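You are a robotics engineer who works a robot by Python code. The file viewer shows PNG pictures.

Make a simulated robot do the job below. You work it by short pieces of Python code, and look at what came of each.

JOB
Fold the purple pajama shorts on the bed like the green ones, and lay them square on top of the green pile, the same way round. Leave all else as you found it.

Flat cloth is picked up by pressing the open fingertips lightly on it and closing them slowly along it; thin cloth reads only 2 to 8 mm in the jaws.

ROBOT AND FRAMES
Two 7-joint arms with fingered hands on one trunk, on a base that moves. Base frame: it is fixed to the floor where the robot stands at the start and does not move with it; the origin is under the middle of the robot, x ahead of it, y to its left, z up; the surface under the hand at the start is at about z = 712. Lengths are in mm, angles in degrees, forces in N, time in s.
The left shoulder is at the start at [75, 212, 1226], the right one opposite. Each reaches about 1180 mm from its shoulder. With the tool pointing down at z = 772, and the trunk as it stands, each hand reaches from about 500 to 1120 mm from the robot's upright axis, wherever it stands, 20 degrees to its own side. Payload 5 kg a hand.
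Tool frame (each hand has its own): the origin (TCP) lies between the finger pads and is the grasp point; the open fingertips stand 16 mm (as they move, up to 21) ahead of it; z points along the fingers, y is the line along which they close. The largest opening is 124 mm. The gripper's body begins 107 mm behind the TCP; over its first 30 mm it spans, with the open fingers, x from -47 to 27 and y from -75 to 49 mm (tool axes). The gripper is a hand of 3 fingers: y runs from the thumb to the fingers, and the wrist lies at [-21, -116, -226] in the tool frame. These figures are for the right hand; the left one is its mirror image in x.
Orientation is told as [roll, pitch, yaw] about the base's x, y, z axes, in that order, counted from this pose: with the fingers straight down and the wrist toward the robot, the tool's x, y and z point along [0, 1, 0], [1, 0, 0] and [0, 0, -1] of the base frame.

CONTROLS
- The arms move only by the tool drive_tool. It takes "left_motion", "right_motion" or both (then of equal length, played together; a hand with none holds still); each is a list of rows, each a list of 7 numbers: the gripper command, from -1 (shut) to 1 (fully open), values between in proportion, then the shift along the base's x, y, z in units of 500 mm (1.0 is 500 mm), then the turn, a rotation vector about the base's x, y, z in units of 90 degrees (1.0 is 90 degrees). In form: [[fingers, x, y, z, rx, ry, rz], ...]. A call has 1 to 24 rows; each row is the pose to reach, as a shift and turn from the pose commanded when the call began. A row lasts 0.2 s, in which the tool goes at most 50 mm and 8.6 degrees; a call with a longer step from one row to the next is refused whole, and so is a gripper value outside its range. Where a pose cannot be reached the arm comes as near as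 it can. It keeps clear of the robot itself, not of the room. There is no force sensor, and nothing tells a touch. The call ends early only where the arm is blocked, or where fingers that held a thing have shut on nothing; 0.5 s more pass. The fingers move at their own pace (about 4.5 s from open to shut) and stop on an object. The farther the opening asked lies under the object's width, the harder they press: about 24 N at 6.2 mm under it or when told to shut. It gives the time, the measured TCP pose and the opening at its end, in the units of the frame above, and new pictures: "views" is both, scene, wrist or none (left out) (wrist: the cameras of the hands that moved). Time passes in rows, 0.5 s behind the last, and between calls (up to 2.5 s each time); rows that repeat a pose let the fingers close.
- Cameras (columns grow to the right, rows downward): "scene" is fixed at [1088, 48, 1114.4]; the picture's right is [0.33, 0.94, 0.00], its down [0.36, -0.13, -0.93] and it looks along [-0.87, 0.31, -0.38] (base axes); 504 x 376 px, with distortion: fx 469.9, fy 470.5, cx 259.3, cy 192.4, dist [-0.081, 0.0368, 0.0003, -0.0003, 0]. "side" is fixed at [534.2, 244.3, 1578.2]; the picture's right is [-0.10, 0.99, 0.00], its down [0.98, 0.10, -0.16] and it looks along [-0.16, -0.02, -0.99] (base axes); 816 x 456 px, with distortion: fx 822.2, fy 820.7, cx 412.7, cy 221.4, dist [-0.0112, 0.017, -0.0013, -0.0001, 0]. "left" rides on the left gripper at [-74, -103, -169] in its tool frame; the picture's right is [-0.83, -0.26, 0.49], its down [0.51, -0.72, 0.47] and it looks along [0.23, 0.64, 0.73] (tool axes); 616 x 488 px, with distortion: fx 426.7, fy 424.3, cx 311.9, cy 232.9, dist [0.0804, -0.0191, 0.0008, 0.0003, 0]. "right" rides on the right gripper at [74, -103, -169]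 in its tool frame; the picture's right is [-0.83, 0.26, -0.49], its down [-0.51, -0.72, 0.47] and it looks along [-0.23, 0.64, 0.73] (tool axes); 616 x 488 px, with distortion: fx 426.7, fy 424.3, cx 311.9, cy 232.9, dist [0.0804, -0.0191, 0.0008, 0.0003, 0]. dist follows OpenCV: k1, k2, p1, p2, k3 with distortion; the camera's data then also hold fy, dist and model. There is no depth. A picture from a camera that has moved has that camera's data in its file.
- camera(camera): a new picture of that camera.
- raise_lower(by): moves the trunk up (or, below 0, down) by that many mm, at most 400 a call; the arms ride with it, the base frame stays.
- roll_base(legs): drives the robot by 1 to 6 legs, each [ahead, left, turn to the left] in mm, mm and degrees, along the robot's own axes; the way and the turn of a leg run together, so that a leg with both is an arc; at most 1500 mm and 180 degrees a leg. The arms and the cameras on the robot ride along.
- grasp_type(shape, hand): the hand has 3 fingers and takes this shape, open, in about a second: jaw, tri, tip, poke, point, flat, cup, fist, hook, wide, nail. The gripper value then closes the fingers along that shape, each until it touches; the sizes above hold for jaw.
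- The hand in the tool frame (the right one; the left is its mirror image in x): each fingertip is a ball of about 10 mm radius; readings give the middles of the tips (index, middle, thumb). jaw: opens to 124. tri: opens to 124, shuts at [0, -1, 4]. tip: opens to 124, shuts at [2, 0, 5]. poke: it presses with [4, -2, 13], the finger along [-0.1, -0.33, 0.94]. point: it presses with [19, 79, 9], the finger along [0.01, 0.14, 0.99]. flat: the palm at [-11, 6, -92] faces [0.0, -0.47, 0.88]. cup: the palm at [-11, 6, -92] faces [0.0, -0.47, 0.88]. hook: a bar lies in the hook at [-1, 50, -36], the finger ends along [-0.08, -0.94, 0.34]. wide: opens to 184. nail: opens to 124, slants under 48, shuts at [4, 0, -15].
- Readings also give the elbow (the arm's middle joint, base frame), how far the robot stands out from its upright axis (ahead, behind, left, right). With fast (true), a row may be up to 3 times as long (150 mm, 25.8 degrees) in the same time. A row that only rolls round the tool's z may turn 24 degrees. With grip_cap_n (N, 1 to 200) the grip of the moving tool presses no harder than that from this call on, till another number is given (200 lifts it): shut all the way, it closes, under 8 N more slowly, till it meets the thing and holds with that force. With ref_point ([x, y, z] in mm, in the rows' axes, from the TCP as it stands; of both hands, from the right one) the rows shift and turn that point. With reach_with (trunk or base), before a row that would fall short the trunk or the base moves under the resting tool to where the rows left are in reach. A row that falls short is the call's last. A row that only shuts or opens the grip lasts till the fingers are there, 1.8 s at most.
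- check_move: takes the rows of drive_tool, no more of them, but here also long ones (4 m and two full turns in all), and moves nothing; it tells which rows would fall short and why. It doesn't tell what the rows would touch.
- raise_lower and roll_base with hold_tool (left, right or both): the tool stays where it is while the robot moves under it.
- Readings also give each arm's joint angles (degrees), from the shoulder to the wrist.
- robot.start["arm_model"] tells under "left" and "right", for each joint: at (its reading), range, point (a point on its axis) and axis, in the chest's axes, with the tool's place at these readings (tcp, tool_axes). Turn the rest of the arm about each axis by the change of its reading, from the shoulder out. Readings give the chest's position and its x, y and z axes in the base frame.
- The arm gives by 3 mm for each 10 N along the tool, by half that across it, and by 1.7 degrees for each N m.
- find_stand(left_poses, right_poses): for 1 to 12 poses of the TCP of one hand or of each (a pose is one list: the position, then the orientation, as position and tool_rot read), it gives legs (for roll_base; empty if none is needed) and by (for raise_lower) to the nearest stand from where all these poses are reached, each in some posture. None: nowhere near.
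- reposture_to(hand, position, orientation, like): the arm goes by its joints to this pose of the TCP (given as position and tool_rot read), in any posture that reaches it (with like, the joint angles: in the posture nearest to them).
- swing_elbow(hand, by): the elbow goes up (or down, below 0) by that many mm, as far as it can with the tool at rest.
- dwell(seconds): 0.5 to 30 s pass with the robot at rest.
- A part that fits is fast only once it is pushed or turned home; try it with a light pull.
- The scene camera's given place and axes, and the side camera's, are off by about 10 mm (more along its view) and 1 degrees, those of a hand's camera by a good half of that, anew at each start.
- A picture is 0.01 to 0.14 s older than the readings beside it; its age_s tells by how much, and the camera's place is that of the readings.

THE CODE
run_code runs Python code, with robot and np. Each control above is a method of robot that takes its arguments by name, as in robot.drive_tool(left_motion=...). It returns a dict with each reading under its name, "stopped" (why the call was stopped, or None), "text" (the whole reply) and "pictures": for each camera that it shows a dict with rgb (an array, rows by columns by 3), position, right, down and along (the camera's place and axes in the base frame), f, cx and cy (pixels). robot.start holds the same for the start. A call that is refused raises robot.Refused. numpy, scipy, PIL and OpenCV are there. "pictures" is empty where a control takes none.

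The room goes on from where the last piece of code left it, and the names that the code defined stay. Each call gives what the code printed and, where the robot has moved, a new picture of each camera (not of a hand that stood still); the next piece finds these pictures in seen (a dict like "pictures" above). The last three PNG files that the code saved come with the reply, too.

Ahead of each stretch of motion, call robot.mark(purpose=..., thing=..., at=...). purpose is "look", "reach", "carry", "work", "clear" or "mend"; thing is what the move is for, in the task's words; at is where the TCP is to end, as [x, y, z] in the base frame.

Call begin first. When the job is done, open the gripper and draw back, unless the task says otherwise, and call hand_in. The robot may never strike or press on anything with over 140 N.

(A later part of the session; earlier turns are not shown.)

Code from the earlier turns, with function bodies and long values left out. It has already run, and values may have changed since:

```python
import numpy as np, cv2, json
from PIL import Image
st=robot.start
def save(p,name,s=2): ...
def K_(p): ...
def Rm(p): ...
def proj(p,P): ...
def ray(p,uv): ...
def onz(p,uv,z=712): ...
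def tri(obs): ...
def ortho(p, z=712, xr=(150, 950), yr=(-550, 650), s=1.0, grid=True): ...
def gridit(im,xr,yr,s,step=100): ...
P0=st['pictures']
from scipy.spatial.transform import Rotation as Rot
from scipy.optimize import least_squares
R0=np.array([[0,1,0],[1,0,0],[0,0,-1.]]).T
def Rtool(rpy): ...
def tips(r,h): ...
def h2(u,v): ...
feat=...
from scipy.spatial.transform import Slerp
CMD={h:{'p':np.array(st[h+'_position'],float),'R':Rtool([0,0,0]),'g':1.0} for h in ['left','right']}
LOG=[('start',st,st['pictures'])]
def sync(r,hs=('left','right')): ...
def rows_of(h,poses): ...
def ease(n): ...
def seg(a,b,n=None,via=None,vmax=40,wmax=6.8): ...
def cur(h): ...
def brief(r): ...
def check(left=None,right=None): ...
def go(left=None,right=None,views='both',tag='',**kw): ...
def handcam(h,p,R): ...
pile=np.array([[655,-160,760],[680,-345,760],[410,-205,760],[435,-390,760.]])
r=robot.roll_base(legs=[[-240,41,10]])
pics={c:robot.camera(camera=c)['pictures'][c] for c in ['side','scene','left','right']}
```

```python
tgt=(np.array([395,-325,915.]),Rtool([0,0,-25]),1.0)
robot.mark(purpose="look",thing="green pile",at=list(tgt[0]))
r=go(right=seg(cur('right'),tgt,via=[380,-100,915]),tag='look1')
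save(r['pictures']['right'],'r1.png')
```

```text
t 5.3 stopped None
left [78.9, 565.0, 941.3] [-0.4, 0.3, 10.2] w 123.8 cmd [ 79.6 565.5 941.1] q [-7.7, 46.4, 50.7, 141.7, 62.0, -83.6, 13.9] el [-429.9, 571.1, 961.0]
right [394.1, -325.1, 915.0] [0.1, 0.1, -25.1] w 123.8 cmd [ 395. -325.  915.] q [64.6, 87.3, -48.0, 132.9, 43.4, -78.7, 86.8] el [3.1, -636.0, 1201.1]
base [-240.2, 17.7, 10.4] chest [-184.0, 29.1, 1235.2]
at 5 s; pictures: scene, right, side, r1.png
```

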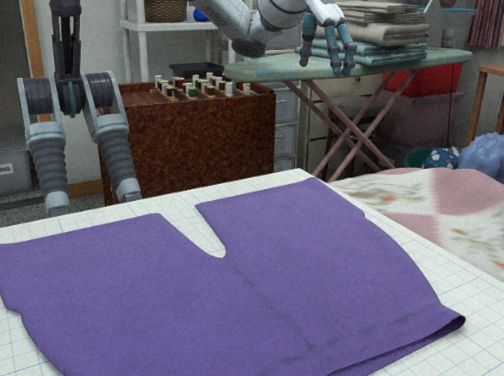

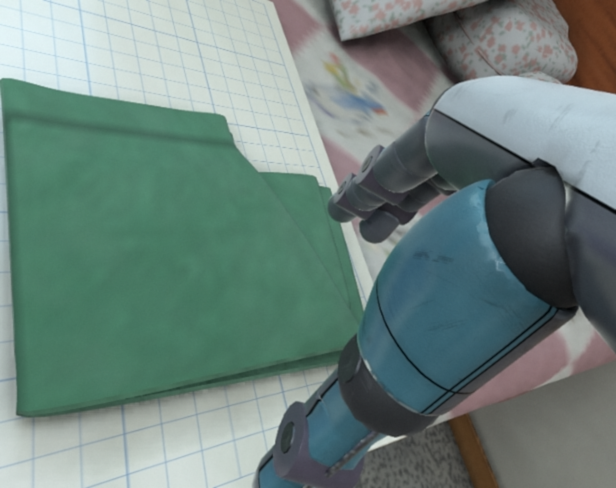

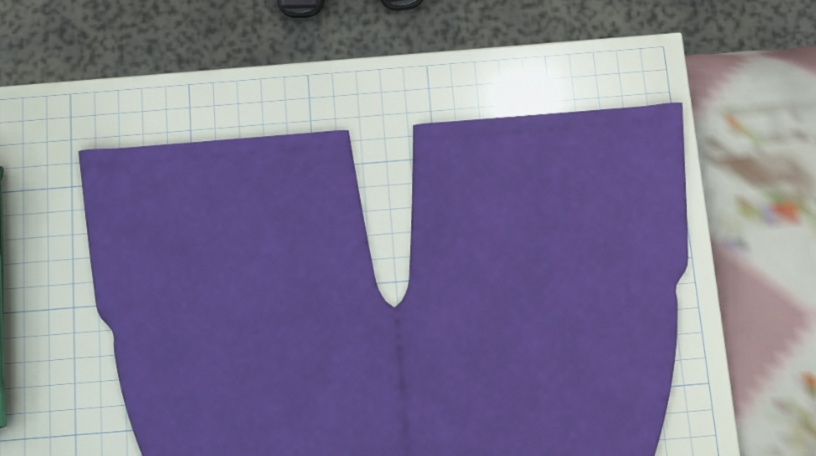

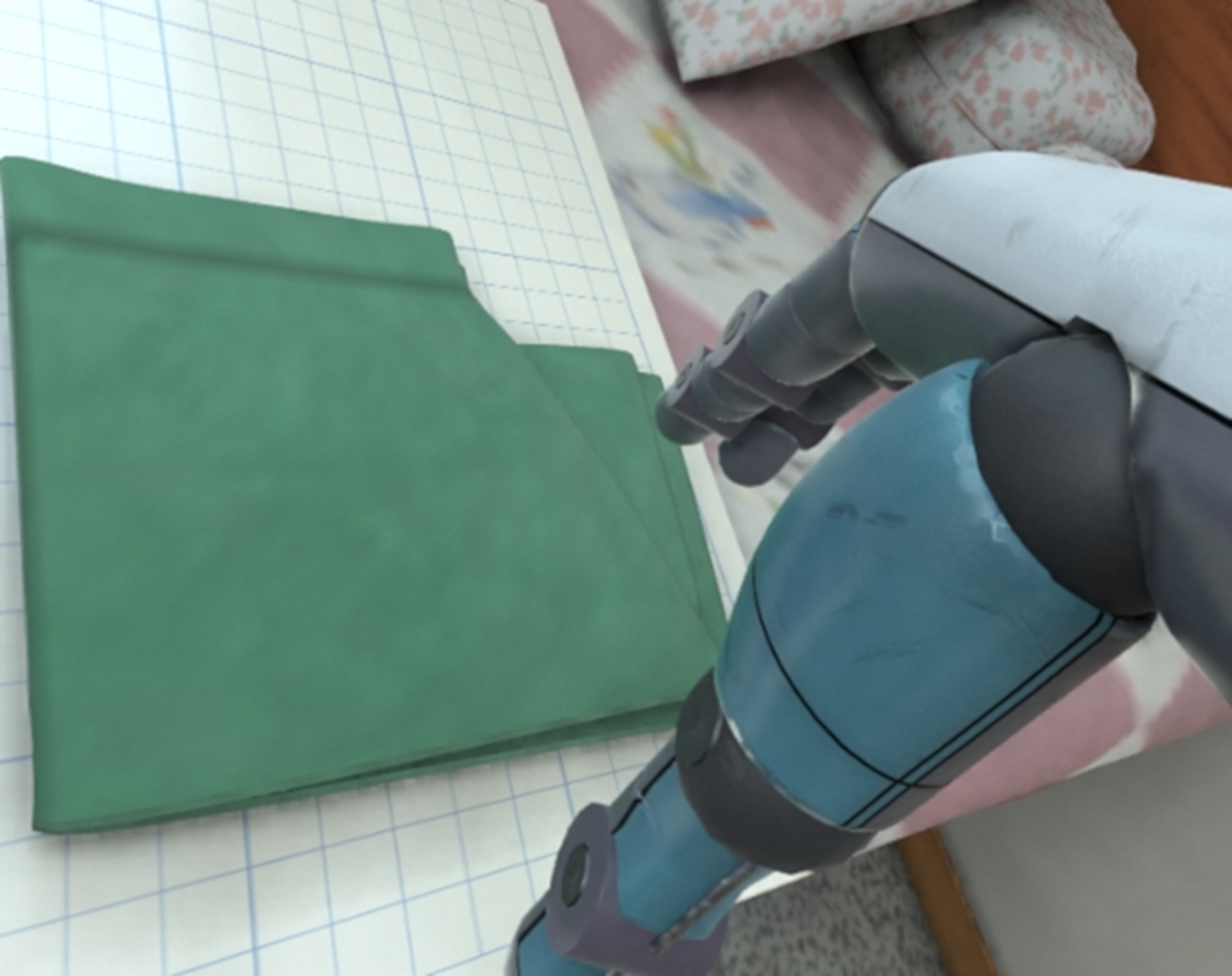

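```python
L1=r['pictures']
im=ortho(L1['right'],z=735,xr=(300,800),yr=(-620,-100),s=2)
Image.fromarray(im).save('o1.png')
g=L1['right']['rgb'].astype(float)
crop=g[60:430,0:380]
lo,hi=40,150
e=np.clip((crop[...,1]-70)/(155-70),0,1)*255
Image.fromarray(e.astype(np.uint8)).resize((380*3,370*3),Image.BICUBIC).save('e1.png')
Image.fromarray(LOG[1][2]['right']['rgb'][290:,500:]).resize((116*5,198*5),Image.BICUBIC).save('e2.png')
```

```text
at 5 s; pictures: o1.png, e1.png, e2.png
```

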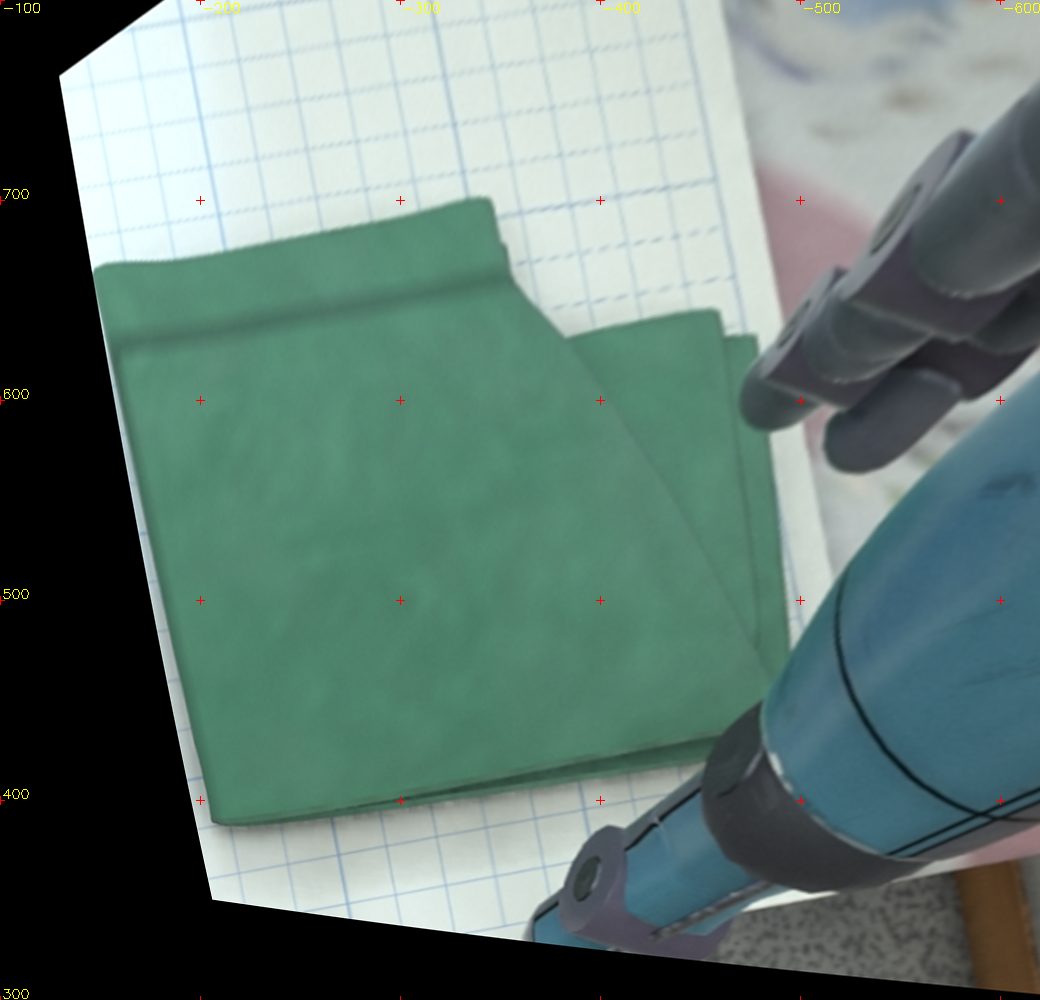

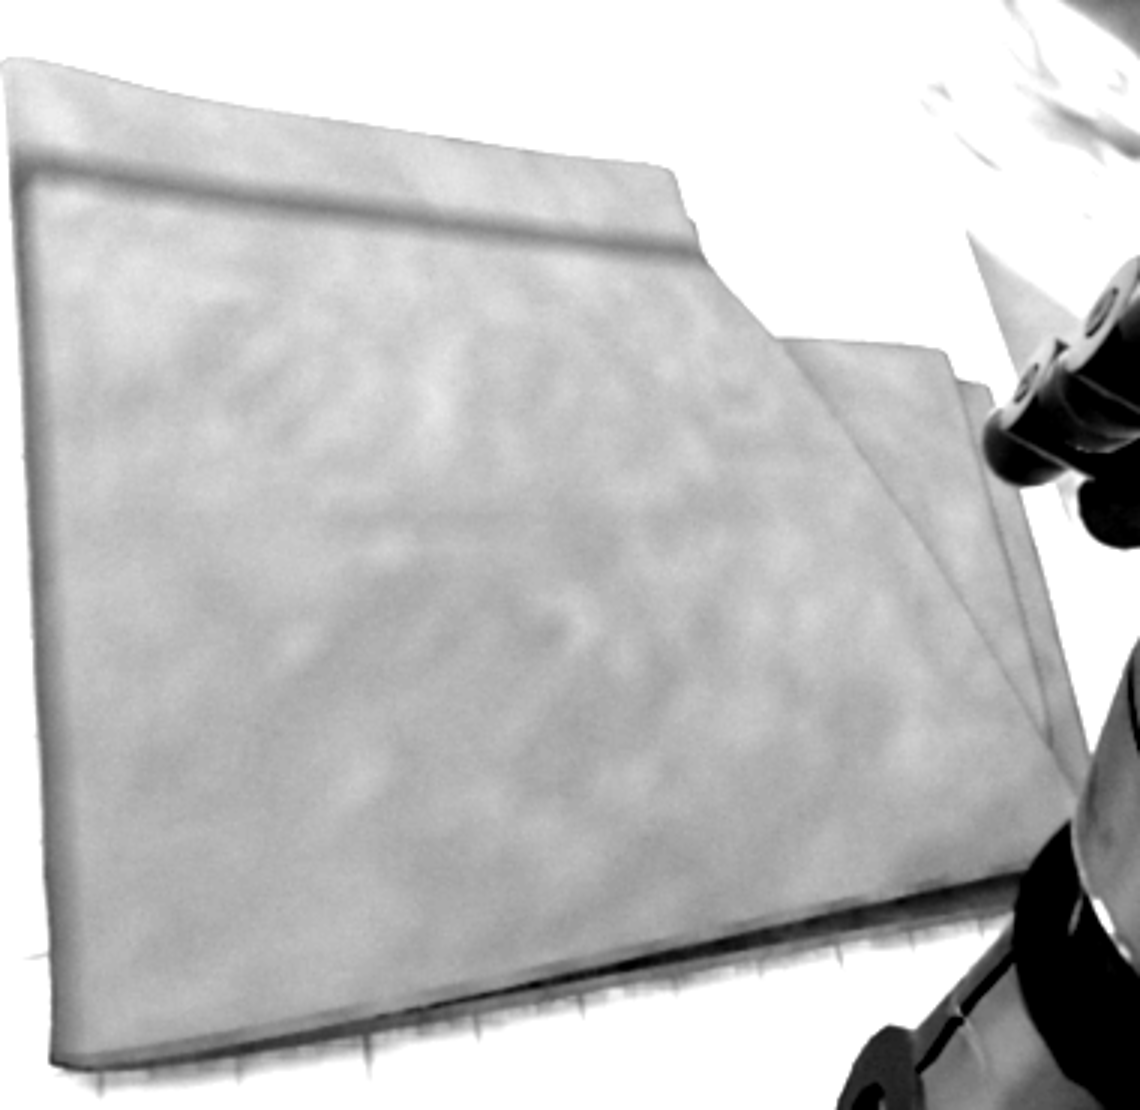

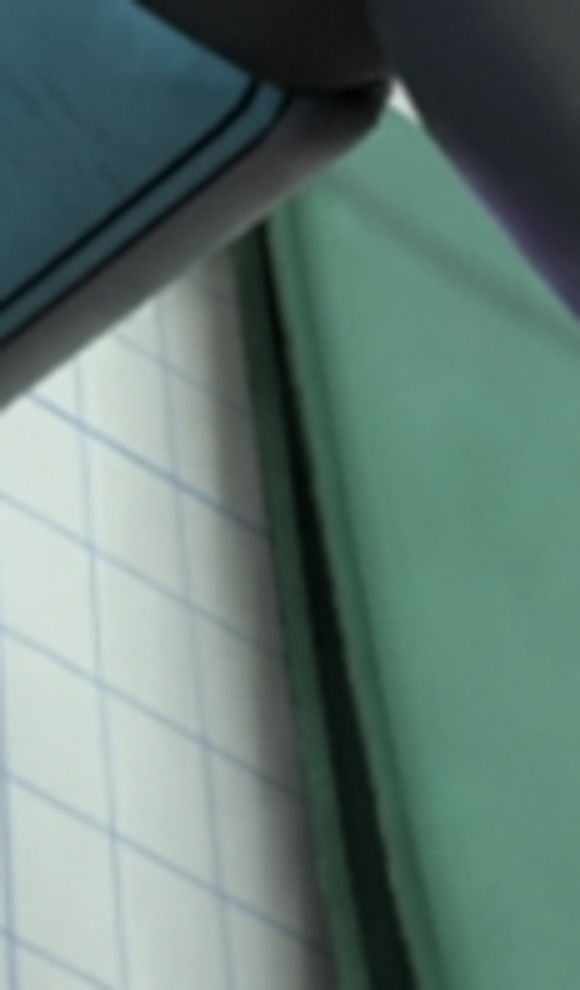

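```python
V={'side':LOG[2][2]['side'],'scene':LOG[2][2]['scene'],'l0':P0['left'],'r0':P0['right'],'l1':LOG[1][2]['left'],'r1':LOG[1][2]['right'],'r2':LOG[2][2]['right']}
def zoom(p,pts,name,w=20,s=8):
    tiles=[]
    for pp,(u,v) in zip(p,pts):
        M=np.array([[s,0,-(u-w)*s],[0,s,-(v-w)*s]],float)
        t=cv2.warpAffine(pp['rgb'],M,(2*w*s,2*w*s),flags=cv2.INTER_CUBIC)
        cv2.drawMarker(t,(w*s,w*s),(255,0,0),cv2.MARKER_CROSS,14,1); cv2.putText(t,f'{u:.1f},{v:.1f}',(3,14),0,0.5,(255,255,0),1)
        tiles.append(t)
    while len(tiles)%5: tiles.append(np.zeros_like(tiles[0]))
    Image.fromarray(np.vstack([np.hstack(tiles[i:i+5]) for i in range(0,len(tiles),5)])).save(name)
feat={'hemRi':{'side':h2(696,261),'scene':h2(318,427),'r1':(139,398)},
'hemLi':{'side':h2(828,250),'scene':h2(391,410),'r1':(19,348)},
'hemLo':{'side':h2(1363,206),'scene':h2(630,354),'l1':(464,212)},
'boardc':{'side':h2(1362,66),'scene':h2(598,337),'l1':(497,287)},
'boardf':{'l0':(270,171),'l1':(311,11)},
'crotch':{'side':h2(790,614),'scene':h2(446,516),'r1':(215,168)},
'wbC':{'scene':h2(622,693),'l0':(497,69),'r1':(293,46)}}
ps=[];pts=[]
for k,f in feat.items():
    for c,uv in f.items(): ps.append(V[c]); pts.append(uv)
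zoom(ps,pts,'z1.png')
S1=LOG[1][2]; r1=LOG[1][1]
tp=[(P0['side'],(119,315)),(P0['side'],(732,323)),(P0['side'],(764,325)),(P0['side'],(751,138)),(P0['scene'],(44,291)),
(P0['scene'],(17,297)),(P0['scene'],(345,90)),(P0['scene'],(386,110)),(P0['scene'],(401,109)),(S1['side'],(297,219)),(S1['side'],(268,225)),
(S1['scene'],(152,179)),(S1['scene'],(138,183)),(P0['right'],(341,209)),(P0['right'],(375,228)),(P0['left'],(289,217)),(P0['left'],(255,236))]
zoom([a for a,b in tp],[b for a,b in tp],'z2.png')
```

```text
Traceback (most recent call last):
  File "code8", line 2, in <module>
    V={'side':LOG[2][2]['side'],'scene':LOG[2][2]['scene'],'l0':P0['left'],'r0':P0['right'],'l1':LOG[1][2]['left'],'r1':LOG[1][2]['right'],'r2':LOG[2][2]['right']}
              ~~~~~~~~~^^^^^^^^
KeyError: 'side'
at 5 s; pictures: none, as the robot has not moved
```

```python
print([(t,list(p.keys())) for t,_,p in LOG], list(seen.keys()))
def snap(*cs): return {c:robot.camera(camera=c)['pictures'][c] for c in cs}
LOG[2][2].update(snap('side','scene'))
V={'side':LOG[2][2]['side'],'scene':LOG[2][2]['scene'],'l0':P0['left'],'r0':P0['right'],'l1':LOG[1][2]['left'],'r1':LOG[1][2]['right'],'r2':LOG[2][2]['right']}
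def zoom(p,pts,name,w=18,s=7):
    tiles=[]
    for pp,(u,v) in zip(p,pts):
        M=np.array([[s,0,-(u-w)*s],[0,s,-(v-w)*s]],float)
        t=cv2.warpAffine(pp['rgb'],M,(2*w*s,2*w*s),flags=cv2.INTER_CUBIC)
        cv2.drawMarker(t,(w*s,w*s),(255,0,0),cv2.MARKER_CROSS,14,1); cv2.putText(t,f'{u:.1f},{v:.1f}',(3,14),0,0.5,(255,255,0),1)
        tiles.append(t)
    while len(tiles)%5: tiles.append(np.zeros_like(tiles[0]))
    Image.fromarray(np.vstack([np.hstack(tiles[i:i+5]) for i in range(0,len(tiles),5)])).save(name)
feat={'hemRi':{'side':h2(696,261),'scene':h2(318,427),'r1':(139,398)},
'hemLi':{'side':h2(828,250),'scene':h2(391,410),'r1':(19,348)},
'hemLo':{'side':h2(1363,206),'scene':h2(630,354),'l1':(464,212)},
'boardc':{'side':h2(1362,66),'scene':h2(598,337),'l1':(497,287)},
'boardf':{'l0':(270,171),'l1':(311,11)},
'crotch':{'side':h2(790,614),'scene':h2(446,516),'r1':(215,168)},
'wbC':{'scene':h2(622,693),'l0':(497,69),'r1':(293,46)}}
ps=[];pts=[]
for k,f in feat.items():
    for c,uv in f.items(): ps.append(V[c]); pts.append(uv)
zoom(ps,pts,'z1.png')
S1=LOG[1][2]; r1=LOG[1][1]
tp=[(P0['side'],(119,315)),(P0['side'],(732,323)),(P0['side'],(764,325)),(P0['side'],(751,138)),(P0['scene'],(44,291)),
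(P0['scene'],(17,297)),(P0['scene'],(345,90)),(P0['scene'],(386,110)),(P0['scene'],(401,109)),(S1['side'],(297,219)),(S1['side'],(268,225)),
(S1['scene'],(152,179)),(S1['scene'],(138,183)),(P0['right'],(341,209)),(P0['right'],(375,228)),(P0['left'],(289,217)),(P0['left'],(255,236))]
zoom([a for a,b in tp],[b for a,b in tp],'z2.png')
```

```text
[('start', ['scene', 'right', 'left', 'side']), ('rolled', ['side', 'scene', 'left', 'right']), ('look1', ['scene', 'right'])] ['scene', 'right', 'left', 'side']
at 5 s; pictures: z1.png, z2.png
```

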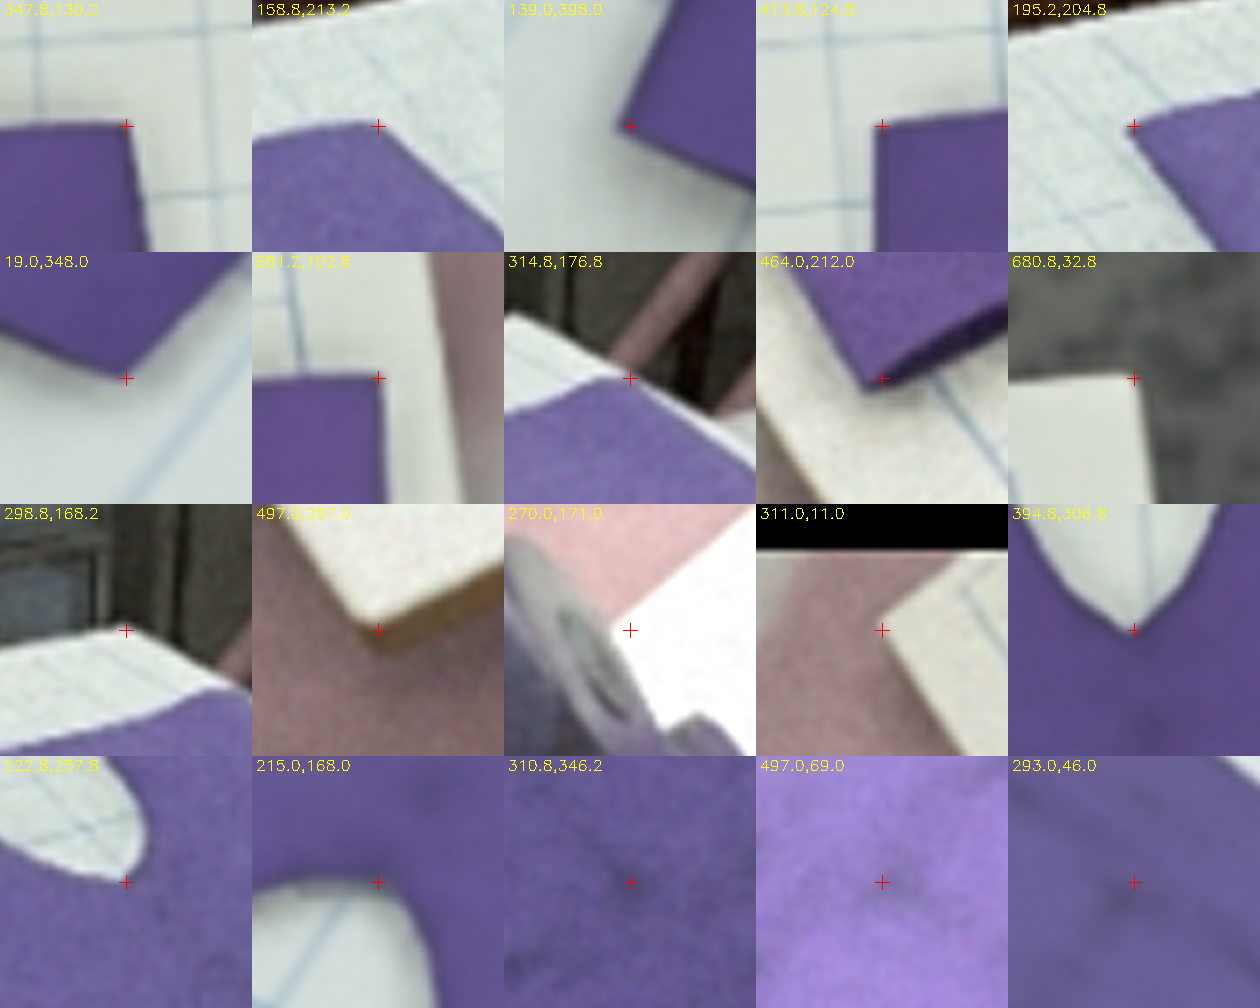

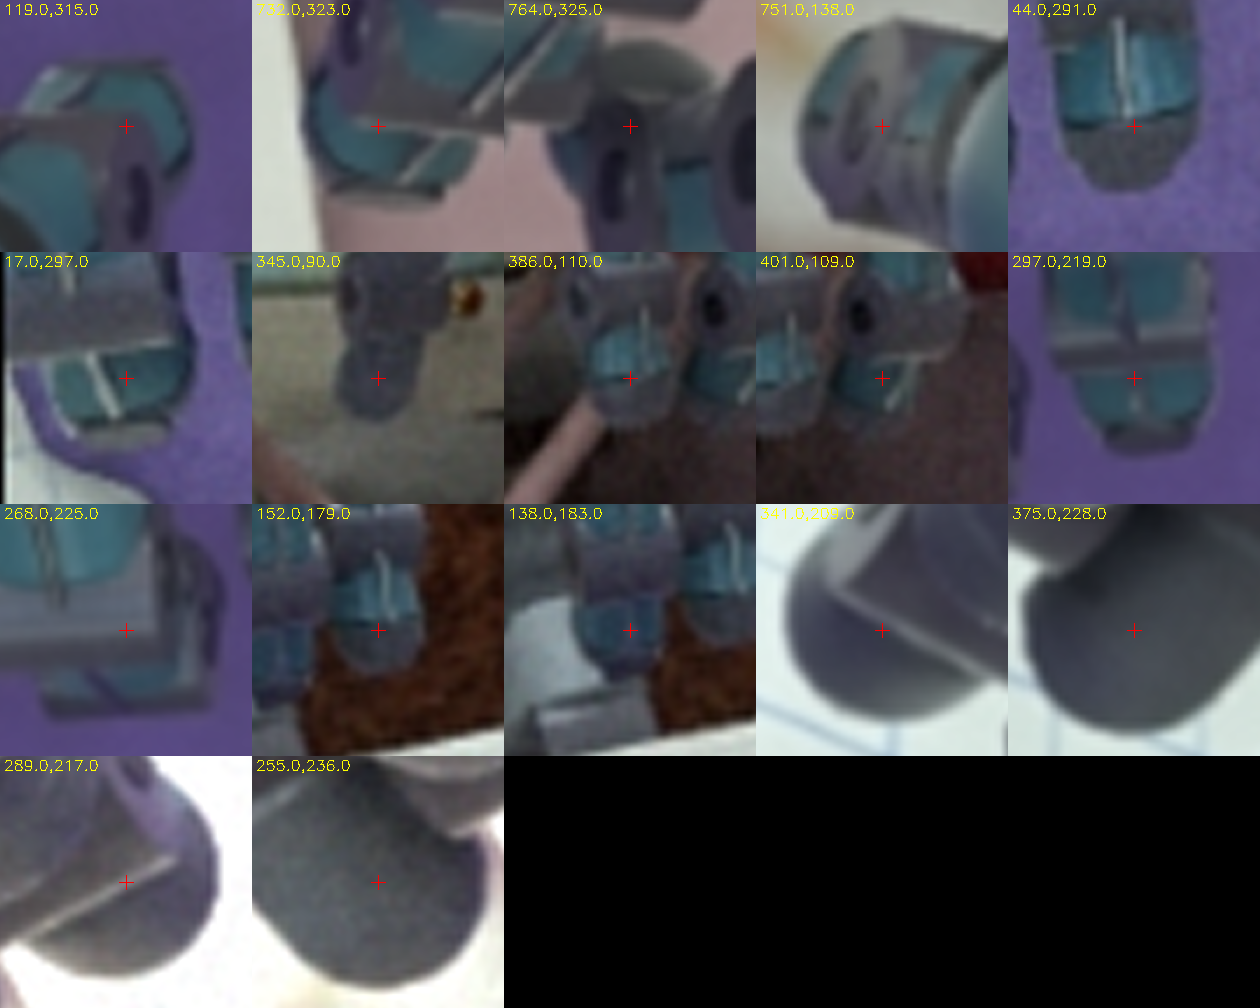

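```python
def corr(p,d):
    R=Rm(p); q=dict(p); q['position']=p['position']+R.T@d[:3]
    R2=Rot.from_rotvec(d[3:6],degrees=True).as_matrix()@R
    q['right'],q['down'],q['along']=R2; return q
feat={'hemRi':{'side':(348.2,129.5),'scene':(158.5,213),'r1':(137.3,398.5)},
'hemLi':{'side':(412.7,124.6),'scene':(194,205.3),'r1':(19.3,348)},
'hemLo':{'side':(681.8,102),'scene':(313,176.8),'l1':(461.5,213.5)},
'boardc':{'side':(681.3,31.8),'scene':(299,168),'l1':(496.3,287)},
'boardf':{'l0':(267,171),'l1':(310,10)},
'crotch':{'side':(394.5,307.3),'scene':(222,257.6),'r1':(216,168.5)},
'wbC':{'scene':(310.8,346.2),'l0':(498,70),'r1':(292,48.5)}}
FW={'crotch':2.5,'wbC':2.5,'hemLo':1.5}
tR0,tL0,tR1=tips(st,'right'),tips(st,'left'),tips(r1,'right')
known=[('side',tR0[2],(119,315),3),('side',tL0[0],(732,323),3),('side',tL0[1],(764,324),4),('side',tL0[2],(751,138),4),
('scene',tR0[0],(43.5,292),2),('scene',tR0[1],(16,298),2),('scene',tL0[2],(345,90.5),1.5),('scene',tL0[0],(386,111),1.5),('scene',tL0[1],(399.5,111),1.5),
('side',tR1[0],(298.5,221),3),('side',tR1[1],(268,224),3),('scene',tR1[0],(152,179),1.5),('scene',tR1[1],(136.5,184),1.5),
('r0',tR0[0],(342,207.5),1.5),('r0',tR0[1],(375.5,227.5),1.5),('l0',tL0[0],(287.5,216),1.5),('l0',tL0[1],(255,235.5),1.5)]
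GP=[('side',0,0,h2(1328,93)),('side',0,10,h2(855,131)),('side',0,15,h2(617,151)),('side',0,20,h2(379,170)),('side',0,25,h2(141,188))]
def ridge(p):
    g=p['rgb'].astype(np.float32); R=g[...,0]
    white=(cv2.medianBlur(p['rgb'],7).min(2)>165)&(np.ptp(cv2.medianBlur(p['rgb'],7).astype(int),axis=2)<30)
    white=cv2.erode(white.astype(np.uint8),np.ones((9,9),np.uint8))>0
    s=cv2.GaussianBlur(R,(0,0),1.0)
    gx=cv2.Sobel(s,cv2.CV_32F,1,0,ksize=3)/8; gy=cv2.Sobel(s,cv2.CV_32F,0,1,ksize=3)/8
    xx=cv2.Sobel(s,cv2.CV_32F,2,0,ksize=3)/4; yy=cv2.Sobel(s,cv2.CV_32F,0,2,ksize=3)/4; xy=cv2.Sobel(s,cv2.CV_32F,1,1,ksize=3)/4
    lam=(xx+yy)/2+np.sqrt(((xx-yy)/2)**2+xy**2); th=0.5*np.arctan2(2*xy,xx-yy); nx,ny=np.cos(th),np.sin(th)
    t=-(gx*nx+gy*ny)/np.maximum(lam,1e-3)
    m=white&(lam>2.2)&(np.abs(t)<0.55)
    v,u=np.nonzero(m); return np.c_[u+(t*nx)[m],v+(t*ny)[m]]
RID={k:ridge(p) for k,p in V.items()}
print({k:len(v) for k,v in RID.items()})
def unpack(x):
    D={'side':x[0:6],'scene':x[6:12],'l':x[12:18],'r':x[18:24]}; B=x[24:29]; i=29; C={}; E={}
    for k in V:
        if k in('side','scene'): C[k]=corr(V[k],D[k])
        else: E[k]=x[i:i+6]; i+=6; C[k]=corr(corr(V[k],D[k[0]]),E[k])
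    PT={k:x[i+3*j:i+3*j+3] for j,k in enumerate(feat)}
    return D,B,E,C,PT
def gax(B):
    a=np.radians(B[3]); return np.array([np.cos(a),np.sin(a),0]),np.array([np.sin(a),-np.cos(a),0])
def gridc(B,P):
    ea,eb=gax(B); d=P-B[:3]; return np.c_[d@ea,d@eb]/B[4]
def resid(x,asg=None):
    D,B,E,C,PT=unpack(x); o=[]
    for k in('side','scene'): o+=[D[k]/np.array([10,10,16,1,1,1])]
    for k in 'lr': o+=[D[k]/np.array([5,5,8,.6,.6,.6])]
    for k in E: o+=[E[k]/np.array([2,2,2,.25,.25,.25])]
    for k,f in feat.items():
        for c,uv in f.items(): o+=[(proj(C[c],PT[k])[0]-uv)/FW.get(k,0.8)]
    o+=[[(PT['boardc'][2]-B[2])/.5,(PT['boardf'][2]-B[2])/.5]]
    for c,P,uv,s in known: o+=[(proj(C[c],P)[0]-uv)/s]
    ea,eb=gax(B)
    for c,a,b,uv in GP: o+=[(proj(C[c],B[:3]+B[4]*(a*ea+b*eb))[0]-uv)/0.8]
    if asg:
        for c,(uv,ax,n) in asg.items():
            gc=gridc(B,onz(C[c],uv,B[2])); o+=[(gc[np.arange(len(n)),ax]-n)*25/1.5]
    return np.concatenate([np.ravel(a) for a in o])
x0=np.r_[np.zeros(24),[175,480,715,10.3,25.4],np.zeros(6*(len(V)-2)),np.concatenate([tri([(V[c],np.array(uv)) for c,uv in f.items()])[0] for f in feat.values()])]
sol=least_squares(resid,x0,loss='soft_l1',f_scale=2)
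def report(x):
    D,B,E,C,PT=unpack(x); print({k:v.round(2).tolist() for k,v in D.items()}); print('B',B.round(2)); print({k:v.round(2).tolist() for k,v in E.items()}); print({k:v.round(1).tolist() for k,v in PT.items()})
    return D,B,E,C,PT
D,B,E,C,PT=report(sol.x); print(sol.cost)
def drawgrid(p,B,s=1):
    im=p['rgb'].copy(); ea,eb=gax(B)
    for a in range(0,25):
        for b in range(0,42):
            uv=proj(p,B[:3]+B[4]*(a*ea+b*eb))[0]
            if abs(uv).max()<2000: cv2.circle(im,(int(round(uv[0])),int(round(uv[1]))),2 if a%5==0 and b%5==0 else 1,(255,0,0) if a%5==0 or b%5==0 else (255,160,0),-1)
    return im
Image.fromarray(np.vstack([np.hstack([drawgrid(C[k],B) for k in ks]) for ks in (['r0','r1'],['r2','l1'])])).save('g1.png')
```

```text
{'side': 6030, 'scene': 1755, 'l0': 728, 'r0': 4257, 'l1': 1411, 'r1': 2300, 'r2': 4602}
{'side': [0.81, 1.38, 20.38, -0.4, 0.75, 0.38], 'scene': [-1.34, 3.53, 16.91, 1.35, -0.78, 0.61], 'l': [3.34, 3.12, 1.73, -1.23, 0.55, -2.28], 'r': [-1.39, 3.47, 3.92, 0.29, 0.17, 0.4]}
B [181.17 464.31 727.15  10.81  25.2 ]
{'l0': [0.52, 1.37, 0.15, 0.33, 0.51, 0.21], 'r0': [-0.9, -0.02, 0.01, -0.0, 0.06, 0.01], 'l1': [0.01, -0.86, -0.06, -0.78, -0.32, -0.58], 'r1': [0.67, 0.55, 0.23, 0.05, -0.03, 0.05], 'r2': [0.0, -0.0, 0.0, 0.0, 0.0, -0.0]}
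{'hemRi': [308.4, 143.2, 733.0], 'hemLi': [296.1, 209.3, 733.0], 'hemLo': [243.4, 481.0, 737.0], 'boardc': [163.3, 481.5, 727.2], 'boardf': [803.1, 561.4, 727.1], 'crotch': [485.2, 211.4, 729.4], 'wbC': [700.7, 253.9, 728.8]}
34.25007551356663
at 5 s; pictures: g1.png
```

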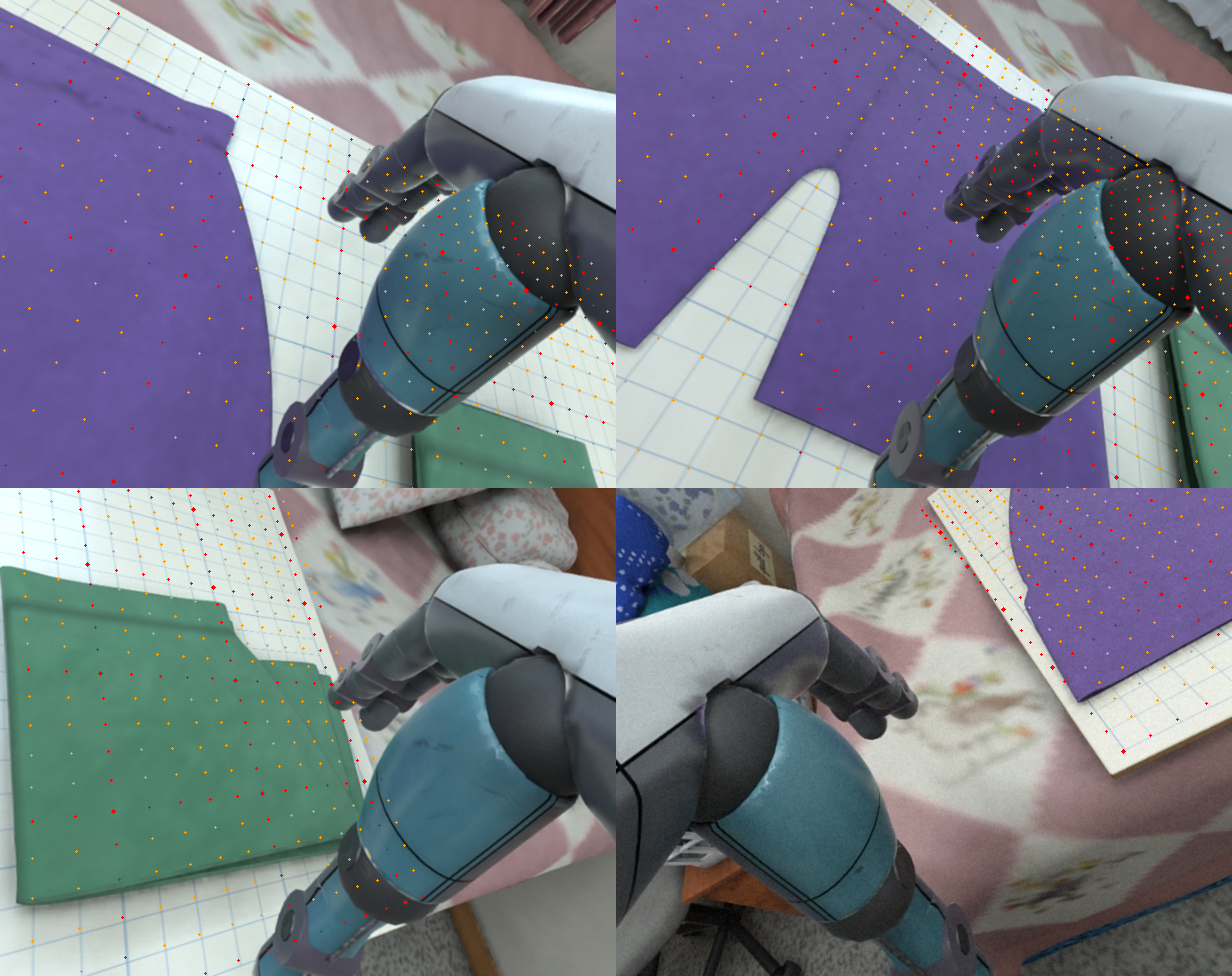

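```python
feat['boardf']={'l1':(310,10)}
sol=least_squares(resid,sol.x,loss='soft_l1',f_scale=2)
D,B,E,C,PT=report(sol.x); print(sol.cost)
rng=np.random.default_rng(0)
def assign(C,B,keys,tol=0.3,nmax=250):
    asg={}
    for c in keys:
        uv=RID[c]; P=onz(C[c],uv,B[2]); gc=gridc(B,P)
        ok=(gc[:,0]>-.2)&(gc[:,0]<24.2)&(gc[:,1]>-.2)&(gc[:,1]<40.2)&(np.linalg.norm(P-C[c]['position'],axis=1)<(900 if c in('side',) else 750))
        if ok.sum()<20: continue
        uv=uv[ok]; gc=gc[ok]
        # line direction from neighbours
        from scipy.spatial import cKDTree
        T=cKDTree(uv); idx=rng.permutation(len(uv))[:nmax*4]; keep=[]
        for i in idx:
            nb=T.query_ball_point(uv[i],4.5)
            if len(nb)<5: continue
            sd=gc[nb].std(0); ax=int(np.argmin(sd))
            if sd[ax]*4>sd[1-ax]: continue
            n=np.round(gc[i,ax])
            if abs(gc[i,ax]-n)<tol: keep.append((i,ax,n))
        keep=keep[:nmax]
        if len(keep)>10: asg[c]=(uv[[k[0] for k in keep]],np.array([k[1] for k in keep]),np.array([k[2] for k in keep]))
    return asg
x=sol.x
for keys,tol in [(['side','r1'],.4),(['side','r1','l1','r0','scene'],.4),(list(V),.45),(list(V),.3),(list(V),.15)]:
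    D,B,E,C,PT=unpack(x); asg=assign(C,B,keys,tol)
    x=least_squares(resid,x,args=(asg,),loss='soft_l1',f_scale=1.5,max_nfev=30).x
D,B,E,C,PT=report(x)
for c,(uv,ax,n) in asg.items():
    gc=gridc(B,onz(C[c],uv,B[2])); e=(gc[np.arange(len(n)),ax]-n)*25; print(c,len(n),np.median(np.abs(e)).round(2))
for c,P,uv,s in known: print(c,(proj(C[c],P)[0]-uv).round(1),end='; ')
for k,f in feat.items(): print(k,[(c,(proj(C[c],PT[k])[0]-uv).round(1).tolist()) for c,uv in f.items()])
Image.fromarray(np.vstack([np.hstack([drawgrid(C[k],B) for k in ks]) for ks in (['r0','r1'],['r2','l1'])])).save('g1.png')
```

```text
{'side': [-1.86, 2.4, 18.2, -0.49, 0.51, 0.35], 'scene': [-3.02, 4.49, 17.34, 1.26, -0.93, 0.62], 'l': [0.19, -0.68, 1.63, -0.04, 0.24, -0.0], 'r': [-2.05, 3.88, 1.58, 0.19, 0.03, 0.21]}
B [180.16 466.1  727.75  10.82  25.25]
{'l0': [0.54, 0.17, -0.16, 0.03, -0.01, 0.01], 'r0': [-1.06, 0.01, 0.08, -0.0, 0.07, 0.02], 'l1': [-0.51, -0.28, 0.26, -0.04, 0.06, -0.01], 'r1': [0.71, 0.57, 0.02, 0.03, -0.06, 0.02], 'r2': [0.0, -0.0, 0.0, 0.0, -0.0, -0.0]}
{'hemRi': [307.6, 143.9, 733.0], 'hemLi': [295.5, 210.4, 733.3], 'hemLo': [242.1, 485.7, 735.9], 'boardc': [161.9, 483.5, 727.7], 'boardf': [777.0, 596.5, 727.7], 'crotch': [485.3, 211.9, 730.3], 'wbC': [703.4, 253.2, 731.5]}
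12.87222144488567
{'side': [-0.81, -0.97, 17.8, -0.17, 0.61, 0.34], 'scene': [0.32, 0.0, 13.44, 1.58, -0.69, 1.04], 'l': [3.69, -1.71, -0.1, -0.05, 0.88, 0.23], 'r': [-5.2, 6.97, 2.05, -0.59, -0.46, 0.19]}
B [183.1  463.99 729.91  10.77  25.13]
{'l0': [0.48, 1.06, 0.25, 0.02, 0.19, -0.06], 'r0': [-0.83, 1.06, -0.55, 0.0, -0.03, 0.01], 'l1': [0.06, -1.39, -0.27, -0.02, -0.06, 0.1], 'r1': [1.99, 1.4, 1.15, -0.02, -0.03, 0.01], 'r2': [-1.8, -1.66, -0.43, -0.07, -0.01, 0.01]}
{'hemRi': [309.4, 143.4, 732.5], 'hemLi': [297.2, 209.4, 732.6], 'hemLo': [244.4, 484.4, 737.1], 'boardc': [164.2, 481.6, 729.7], 'boardf': [784.4, 600.9, 729.9], 'crotch': [487.1, 211.8, 731.0], 'wbC': [706.6, 255.5, 733.5]}
side 250 0.14
scene 250 0.2
l0 176 0.09
r0 250 0.19
l1 250 0.11
r1 250 0.1
r2 250 0.14
side [-2.8  3.1]; side [-2.4 -0.9]; side [-0.8  2.2]; side [1.5 0.7]; scene [-0.1 -0.7]; scene [-1.1 -0.8]; scene [-0.3  0.4]; scene [-1.   1.8]; scene [-0.5  1.5]; side [ 3.2 -3.4]; side [ 5.9 -2. ]; scene [1.8 0.5]; scene [ 1.3 -1.1]; r0 [-0.  -0.7]; r0 [ 0.6 -1.6]; l0 [ 1.5 -0.8]; l0 [0.4 1.5]; hemRi [('side', [-0.3, 0.3]), ('scene', [0.6, -0.3]), ('r1', [-0.0, 0.1])]
hemLi [('side', [-0.4, 0.3]), ('scene', [-0.2, -0.1]), ('r1', [-0.2, -0.1])]
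hemLo [('side', [-0.4, -0.4]), ('scene', [2.5, 0.1]), ('l1', [0.3, -0.1])]
boardc [('side', [-0.5, -0.7]), ('scene', [-0.2, -0.6]), ('l1', [-0.7, -0.4])]
boardf [('l1', [0.0, 0.0])]
crotch [('side', [-0.2, -0.2]), ('scene', [0.5, 0.1]), ('r1', [0.1, -0.0])]
wbC [('scene', [0.1, 0.3]), ('l0', [0.5, -0.9]), ('r1', [-1.2, -0.2])]
at 5 s; pictures: g1.png
```

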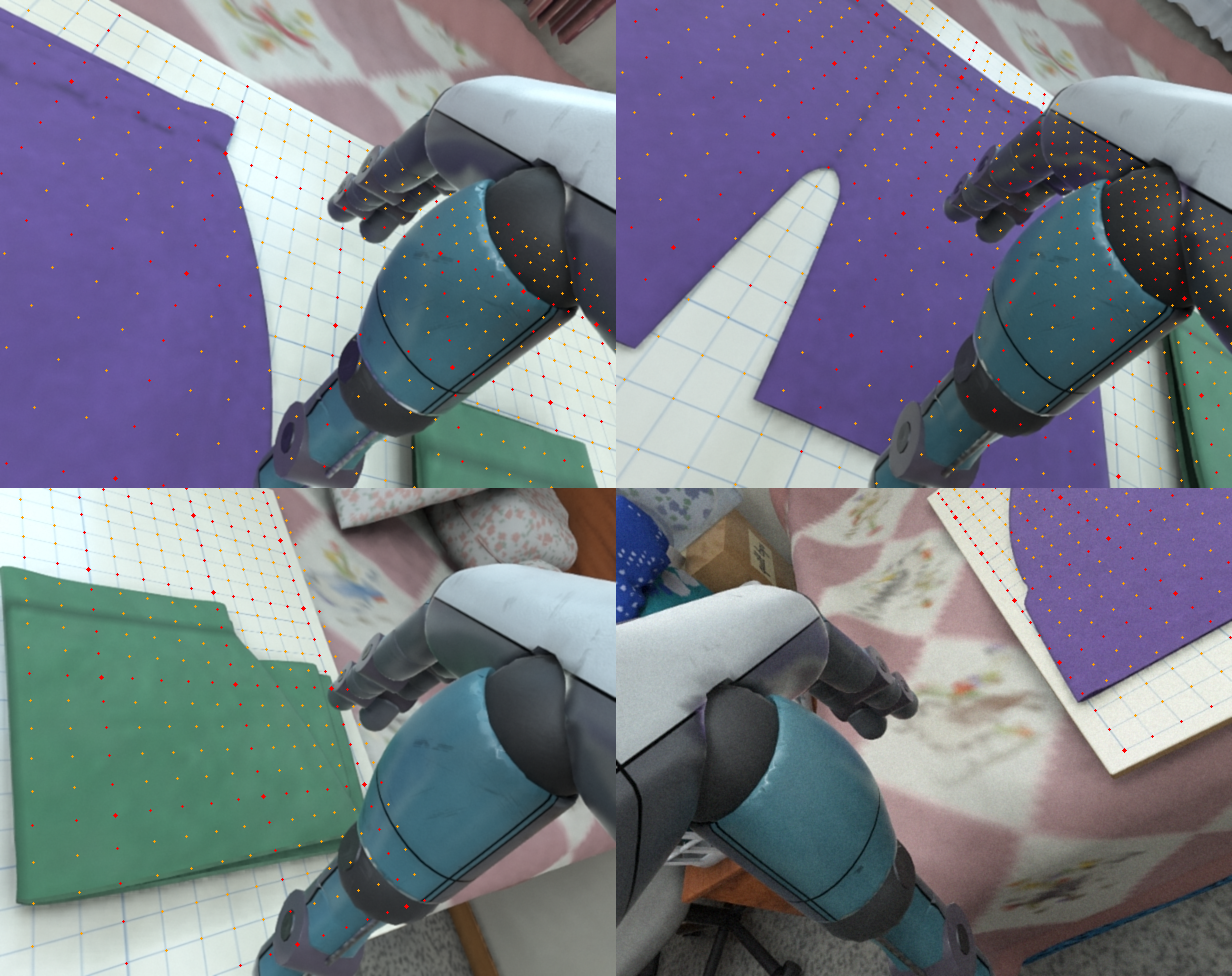

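```python
XS=x.copy(); ZB=B[2]; YAW=B[3]
EU=np.array([np.cos(np.radians(YAW)),np.sin(np.radians(YAW)),0]); EV=np.array([-EU[1],EU[0],0]); EZ=np.array([0,0,1.])
O=np.array([PT['crotch'][0],PT['crotch'][1],ZB])
def W(u,v,h=0): return O+u*EU+v*EV+h*EZ
def UV(P): d=np.atleast_2d(P)-O; return np.c_[d@EU,d@EV,d[:,2]]
def cal(name,p): return corr(p,D[name] if name in('side','scene') else D[name[0]])
def orthoB(p,h=2,ur=(-330,400),vr=(-850,420),s=1.0,step=50,grid=True):
    us=np.arange(ur[1],ur[0],-1/s); vs=np.arange(vr[1],vr[0],-1/s)
    U,Vv=np.meshgrid(us,vs,indexing='ij')
    P=O+U.reshape(-1,1)*EU+Vv.reshape(-1,1)*EV+h*EZ
    uv=proj(p,P).reshape(*U.shape,2).astype(np.float32)
    im=cv2.remap(p['rgb'],uv[...,0],uv[...,1],cv2.INTER_CUBIC)
    return gridit(im,ur,vr,s,step) if grid else im
def pxB(p,uv,h=2): return UV(onz(p,uv,ZB+h)).round(1)
print('side',pxB(C['side'],[(79,150.5),(348.2,129.5),(412.7,124.6),(681.8,102),(394.5,307.3),(676,287),(113,335),(405,450)],3))
print('l0',pxB(C['l0'],[(354,168),(341,148),(498,70),(378,127),(520,4)],4))
print('l0 h15',pxB(C['l0'],[(354,168),(341,148)],15))
print('r0',pxB(C['r0'],[(227,152),(234,121),(185,101),(5,11)],4))
for nm,obs in {'wbLtip':[(C['l0'],(341,149)),(C['scene'],(465,319))],'wbLbase':[(C['l0'],(354,168)),(C['scene'],(441,303))],
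 'gFR':[(C['r0'],(585,443)),(C['r2'],(225,115))],'gNL':[(C['side'],(3,168)),(C['r2'],(17,414))],'gFL':[(C['side'],(7,425)),(C['r2'],(2,79))],
 'gbandL':[(C['r0'],(420,450)),(C['r2'],(9,115))]}.items():
    P,e=tri([(p,np.array(uv,float)) for p,uv in obs]); print(nm,UV(P).round(1),e)
a=orthoB(C['side'],grid=False).astype(float); m=a.sum(2)>0
out=a.copy()
for k in ['scene','r0','l0']:
    b=orthoB(C[k],grid=False); mm=(~m)&(b.sum(2)>0)
    if k=='r0': mm[:,850:]=False
    if k=='scene': mm[:,600:]=False
    out[mm]=b[mm]; m|=mm
b=orthoB(C['r2'],h=22,grid=False); out[:,795:]=b[:,795:]
Image.fromarray(gridit(out.astype(np.uint8),(-330,400),(-850,420),1,50)).save('o1.png')
Image.fromarray(orthoB(C['r2'],h=20,ur=(-280,130),vr=(-760,-340),s=2.4)).save('o2.png')
```

```text
side [[-1.881e+02 -3.144e+02  3.000e+00]
 [-1.875e+02 -3.370e+01  3.000e+00]
 [-1.872e+02  3.360e+01  3.000e+00]
 [-1.882e+02  3.150e+02  3.000e+00]
 [ 3.000e-01  2.000e-01  3.000e+00]
 [ 3.000e+00  2.838e+02  3.000e+00]
 [ 5.500e+00 -2.834e+02  3.000e+00]
 [ 1.401e+02 -2.000e-01  3.000e+00]]
l0 [[249.8 194.    4. ]
 [294.7 188.9   4. ]
 [222.8   3.4   4. ]
 [279.6 137.1   4. ]
 [284.2 -77.5   4. ]]
l0 h15 [[238.3 194.8  15. ]
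 [282.  189.9  15. ]]
r0 [[ 249.2 -198.5    4. ]
 [ 289.9 -196.     4. ]
 [ 284.3 -150.9    4. ]
 [ 283.7  -14.6    4. ]]
wbLtip [[286.3 190.9  10.7]] [array([-0.6, -0.1]), array([-0.6,  0.2])]
wbLbase [[246.5 194.6   7.7]] [array([-0.5, -0. ]), array([-0.4,  0.2])]
gFR [[  86.  -572.2   25.7]] [array([ 0.2, -0.2]), array([-0.1,  0.2])]
gNL [[-174.8 -391.3    7.4]] [array([ 0.2, -0.2]), array([ 0.4, -0.4])]
gFL [[  85.5 -382.5   21.7]] [array([-1.7,  0.9]), array([-2. ,  0.9])]
gbandL [[  44.7 -386.5   25.2]] [array([ 2.1, -2.1]), array([-1.5,  2.2])]
at 5 s; pictures: o1.png, o2.png
```

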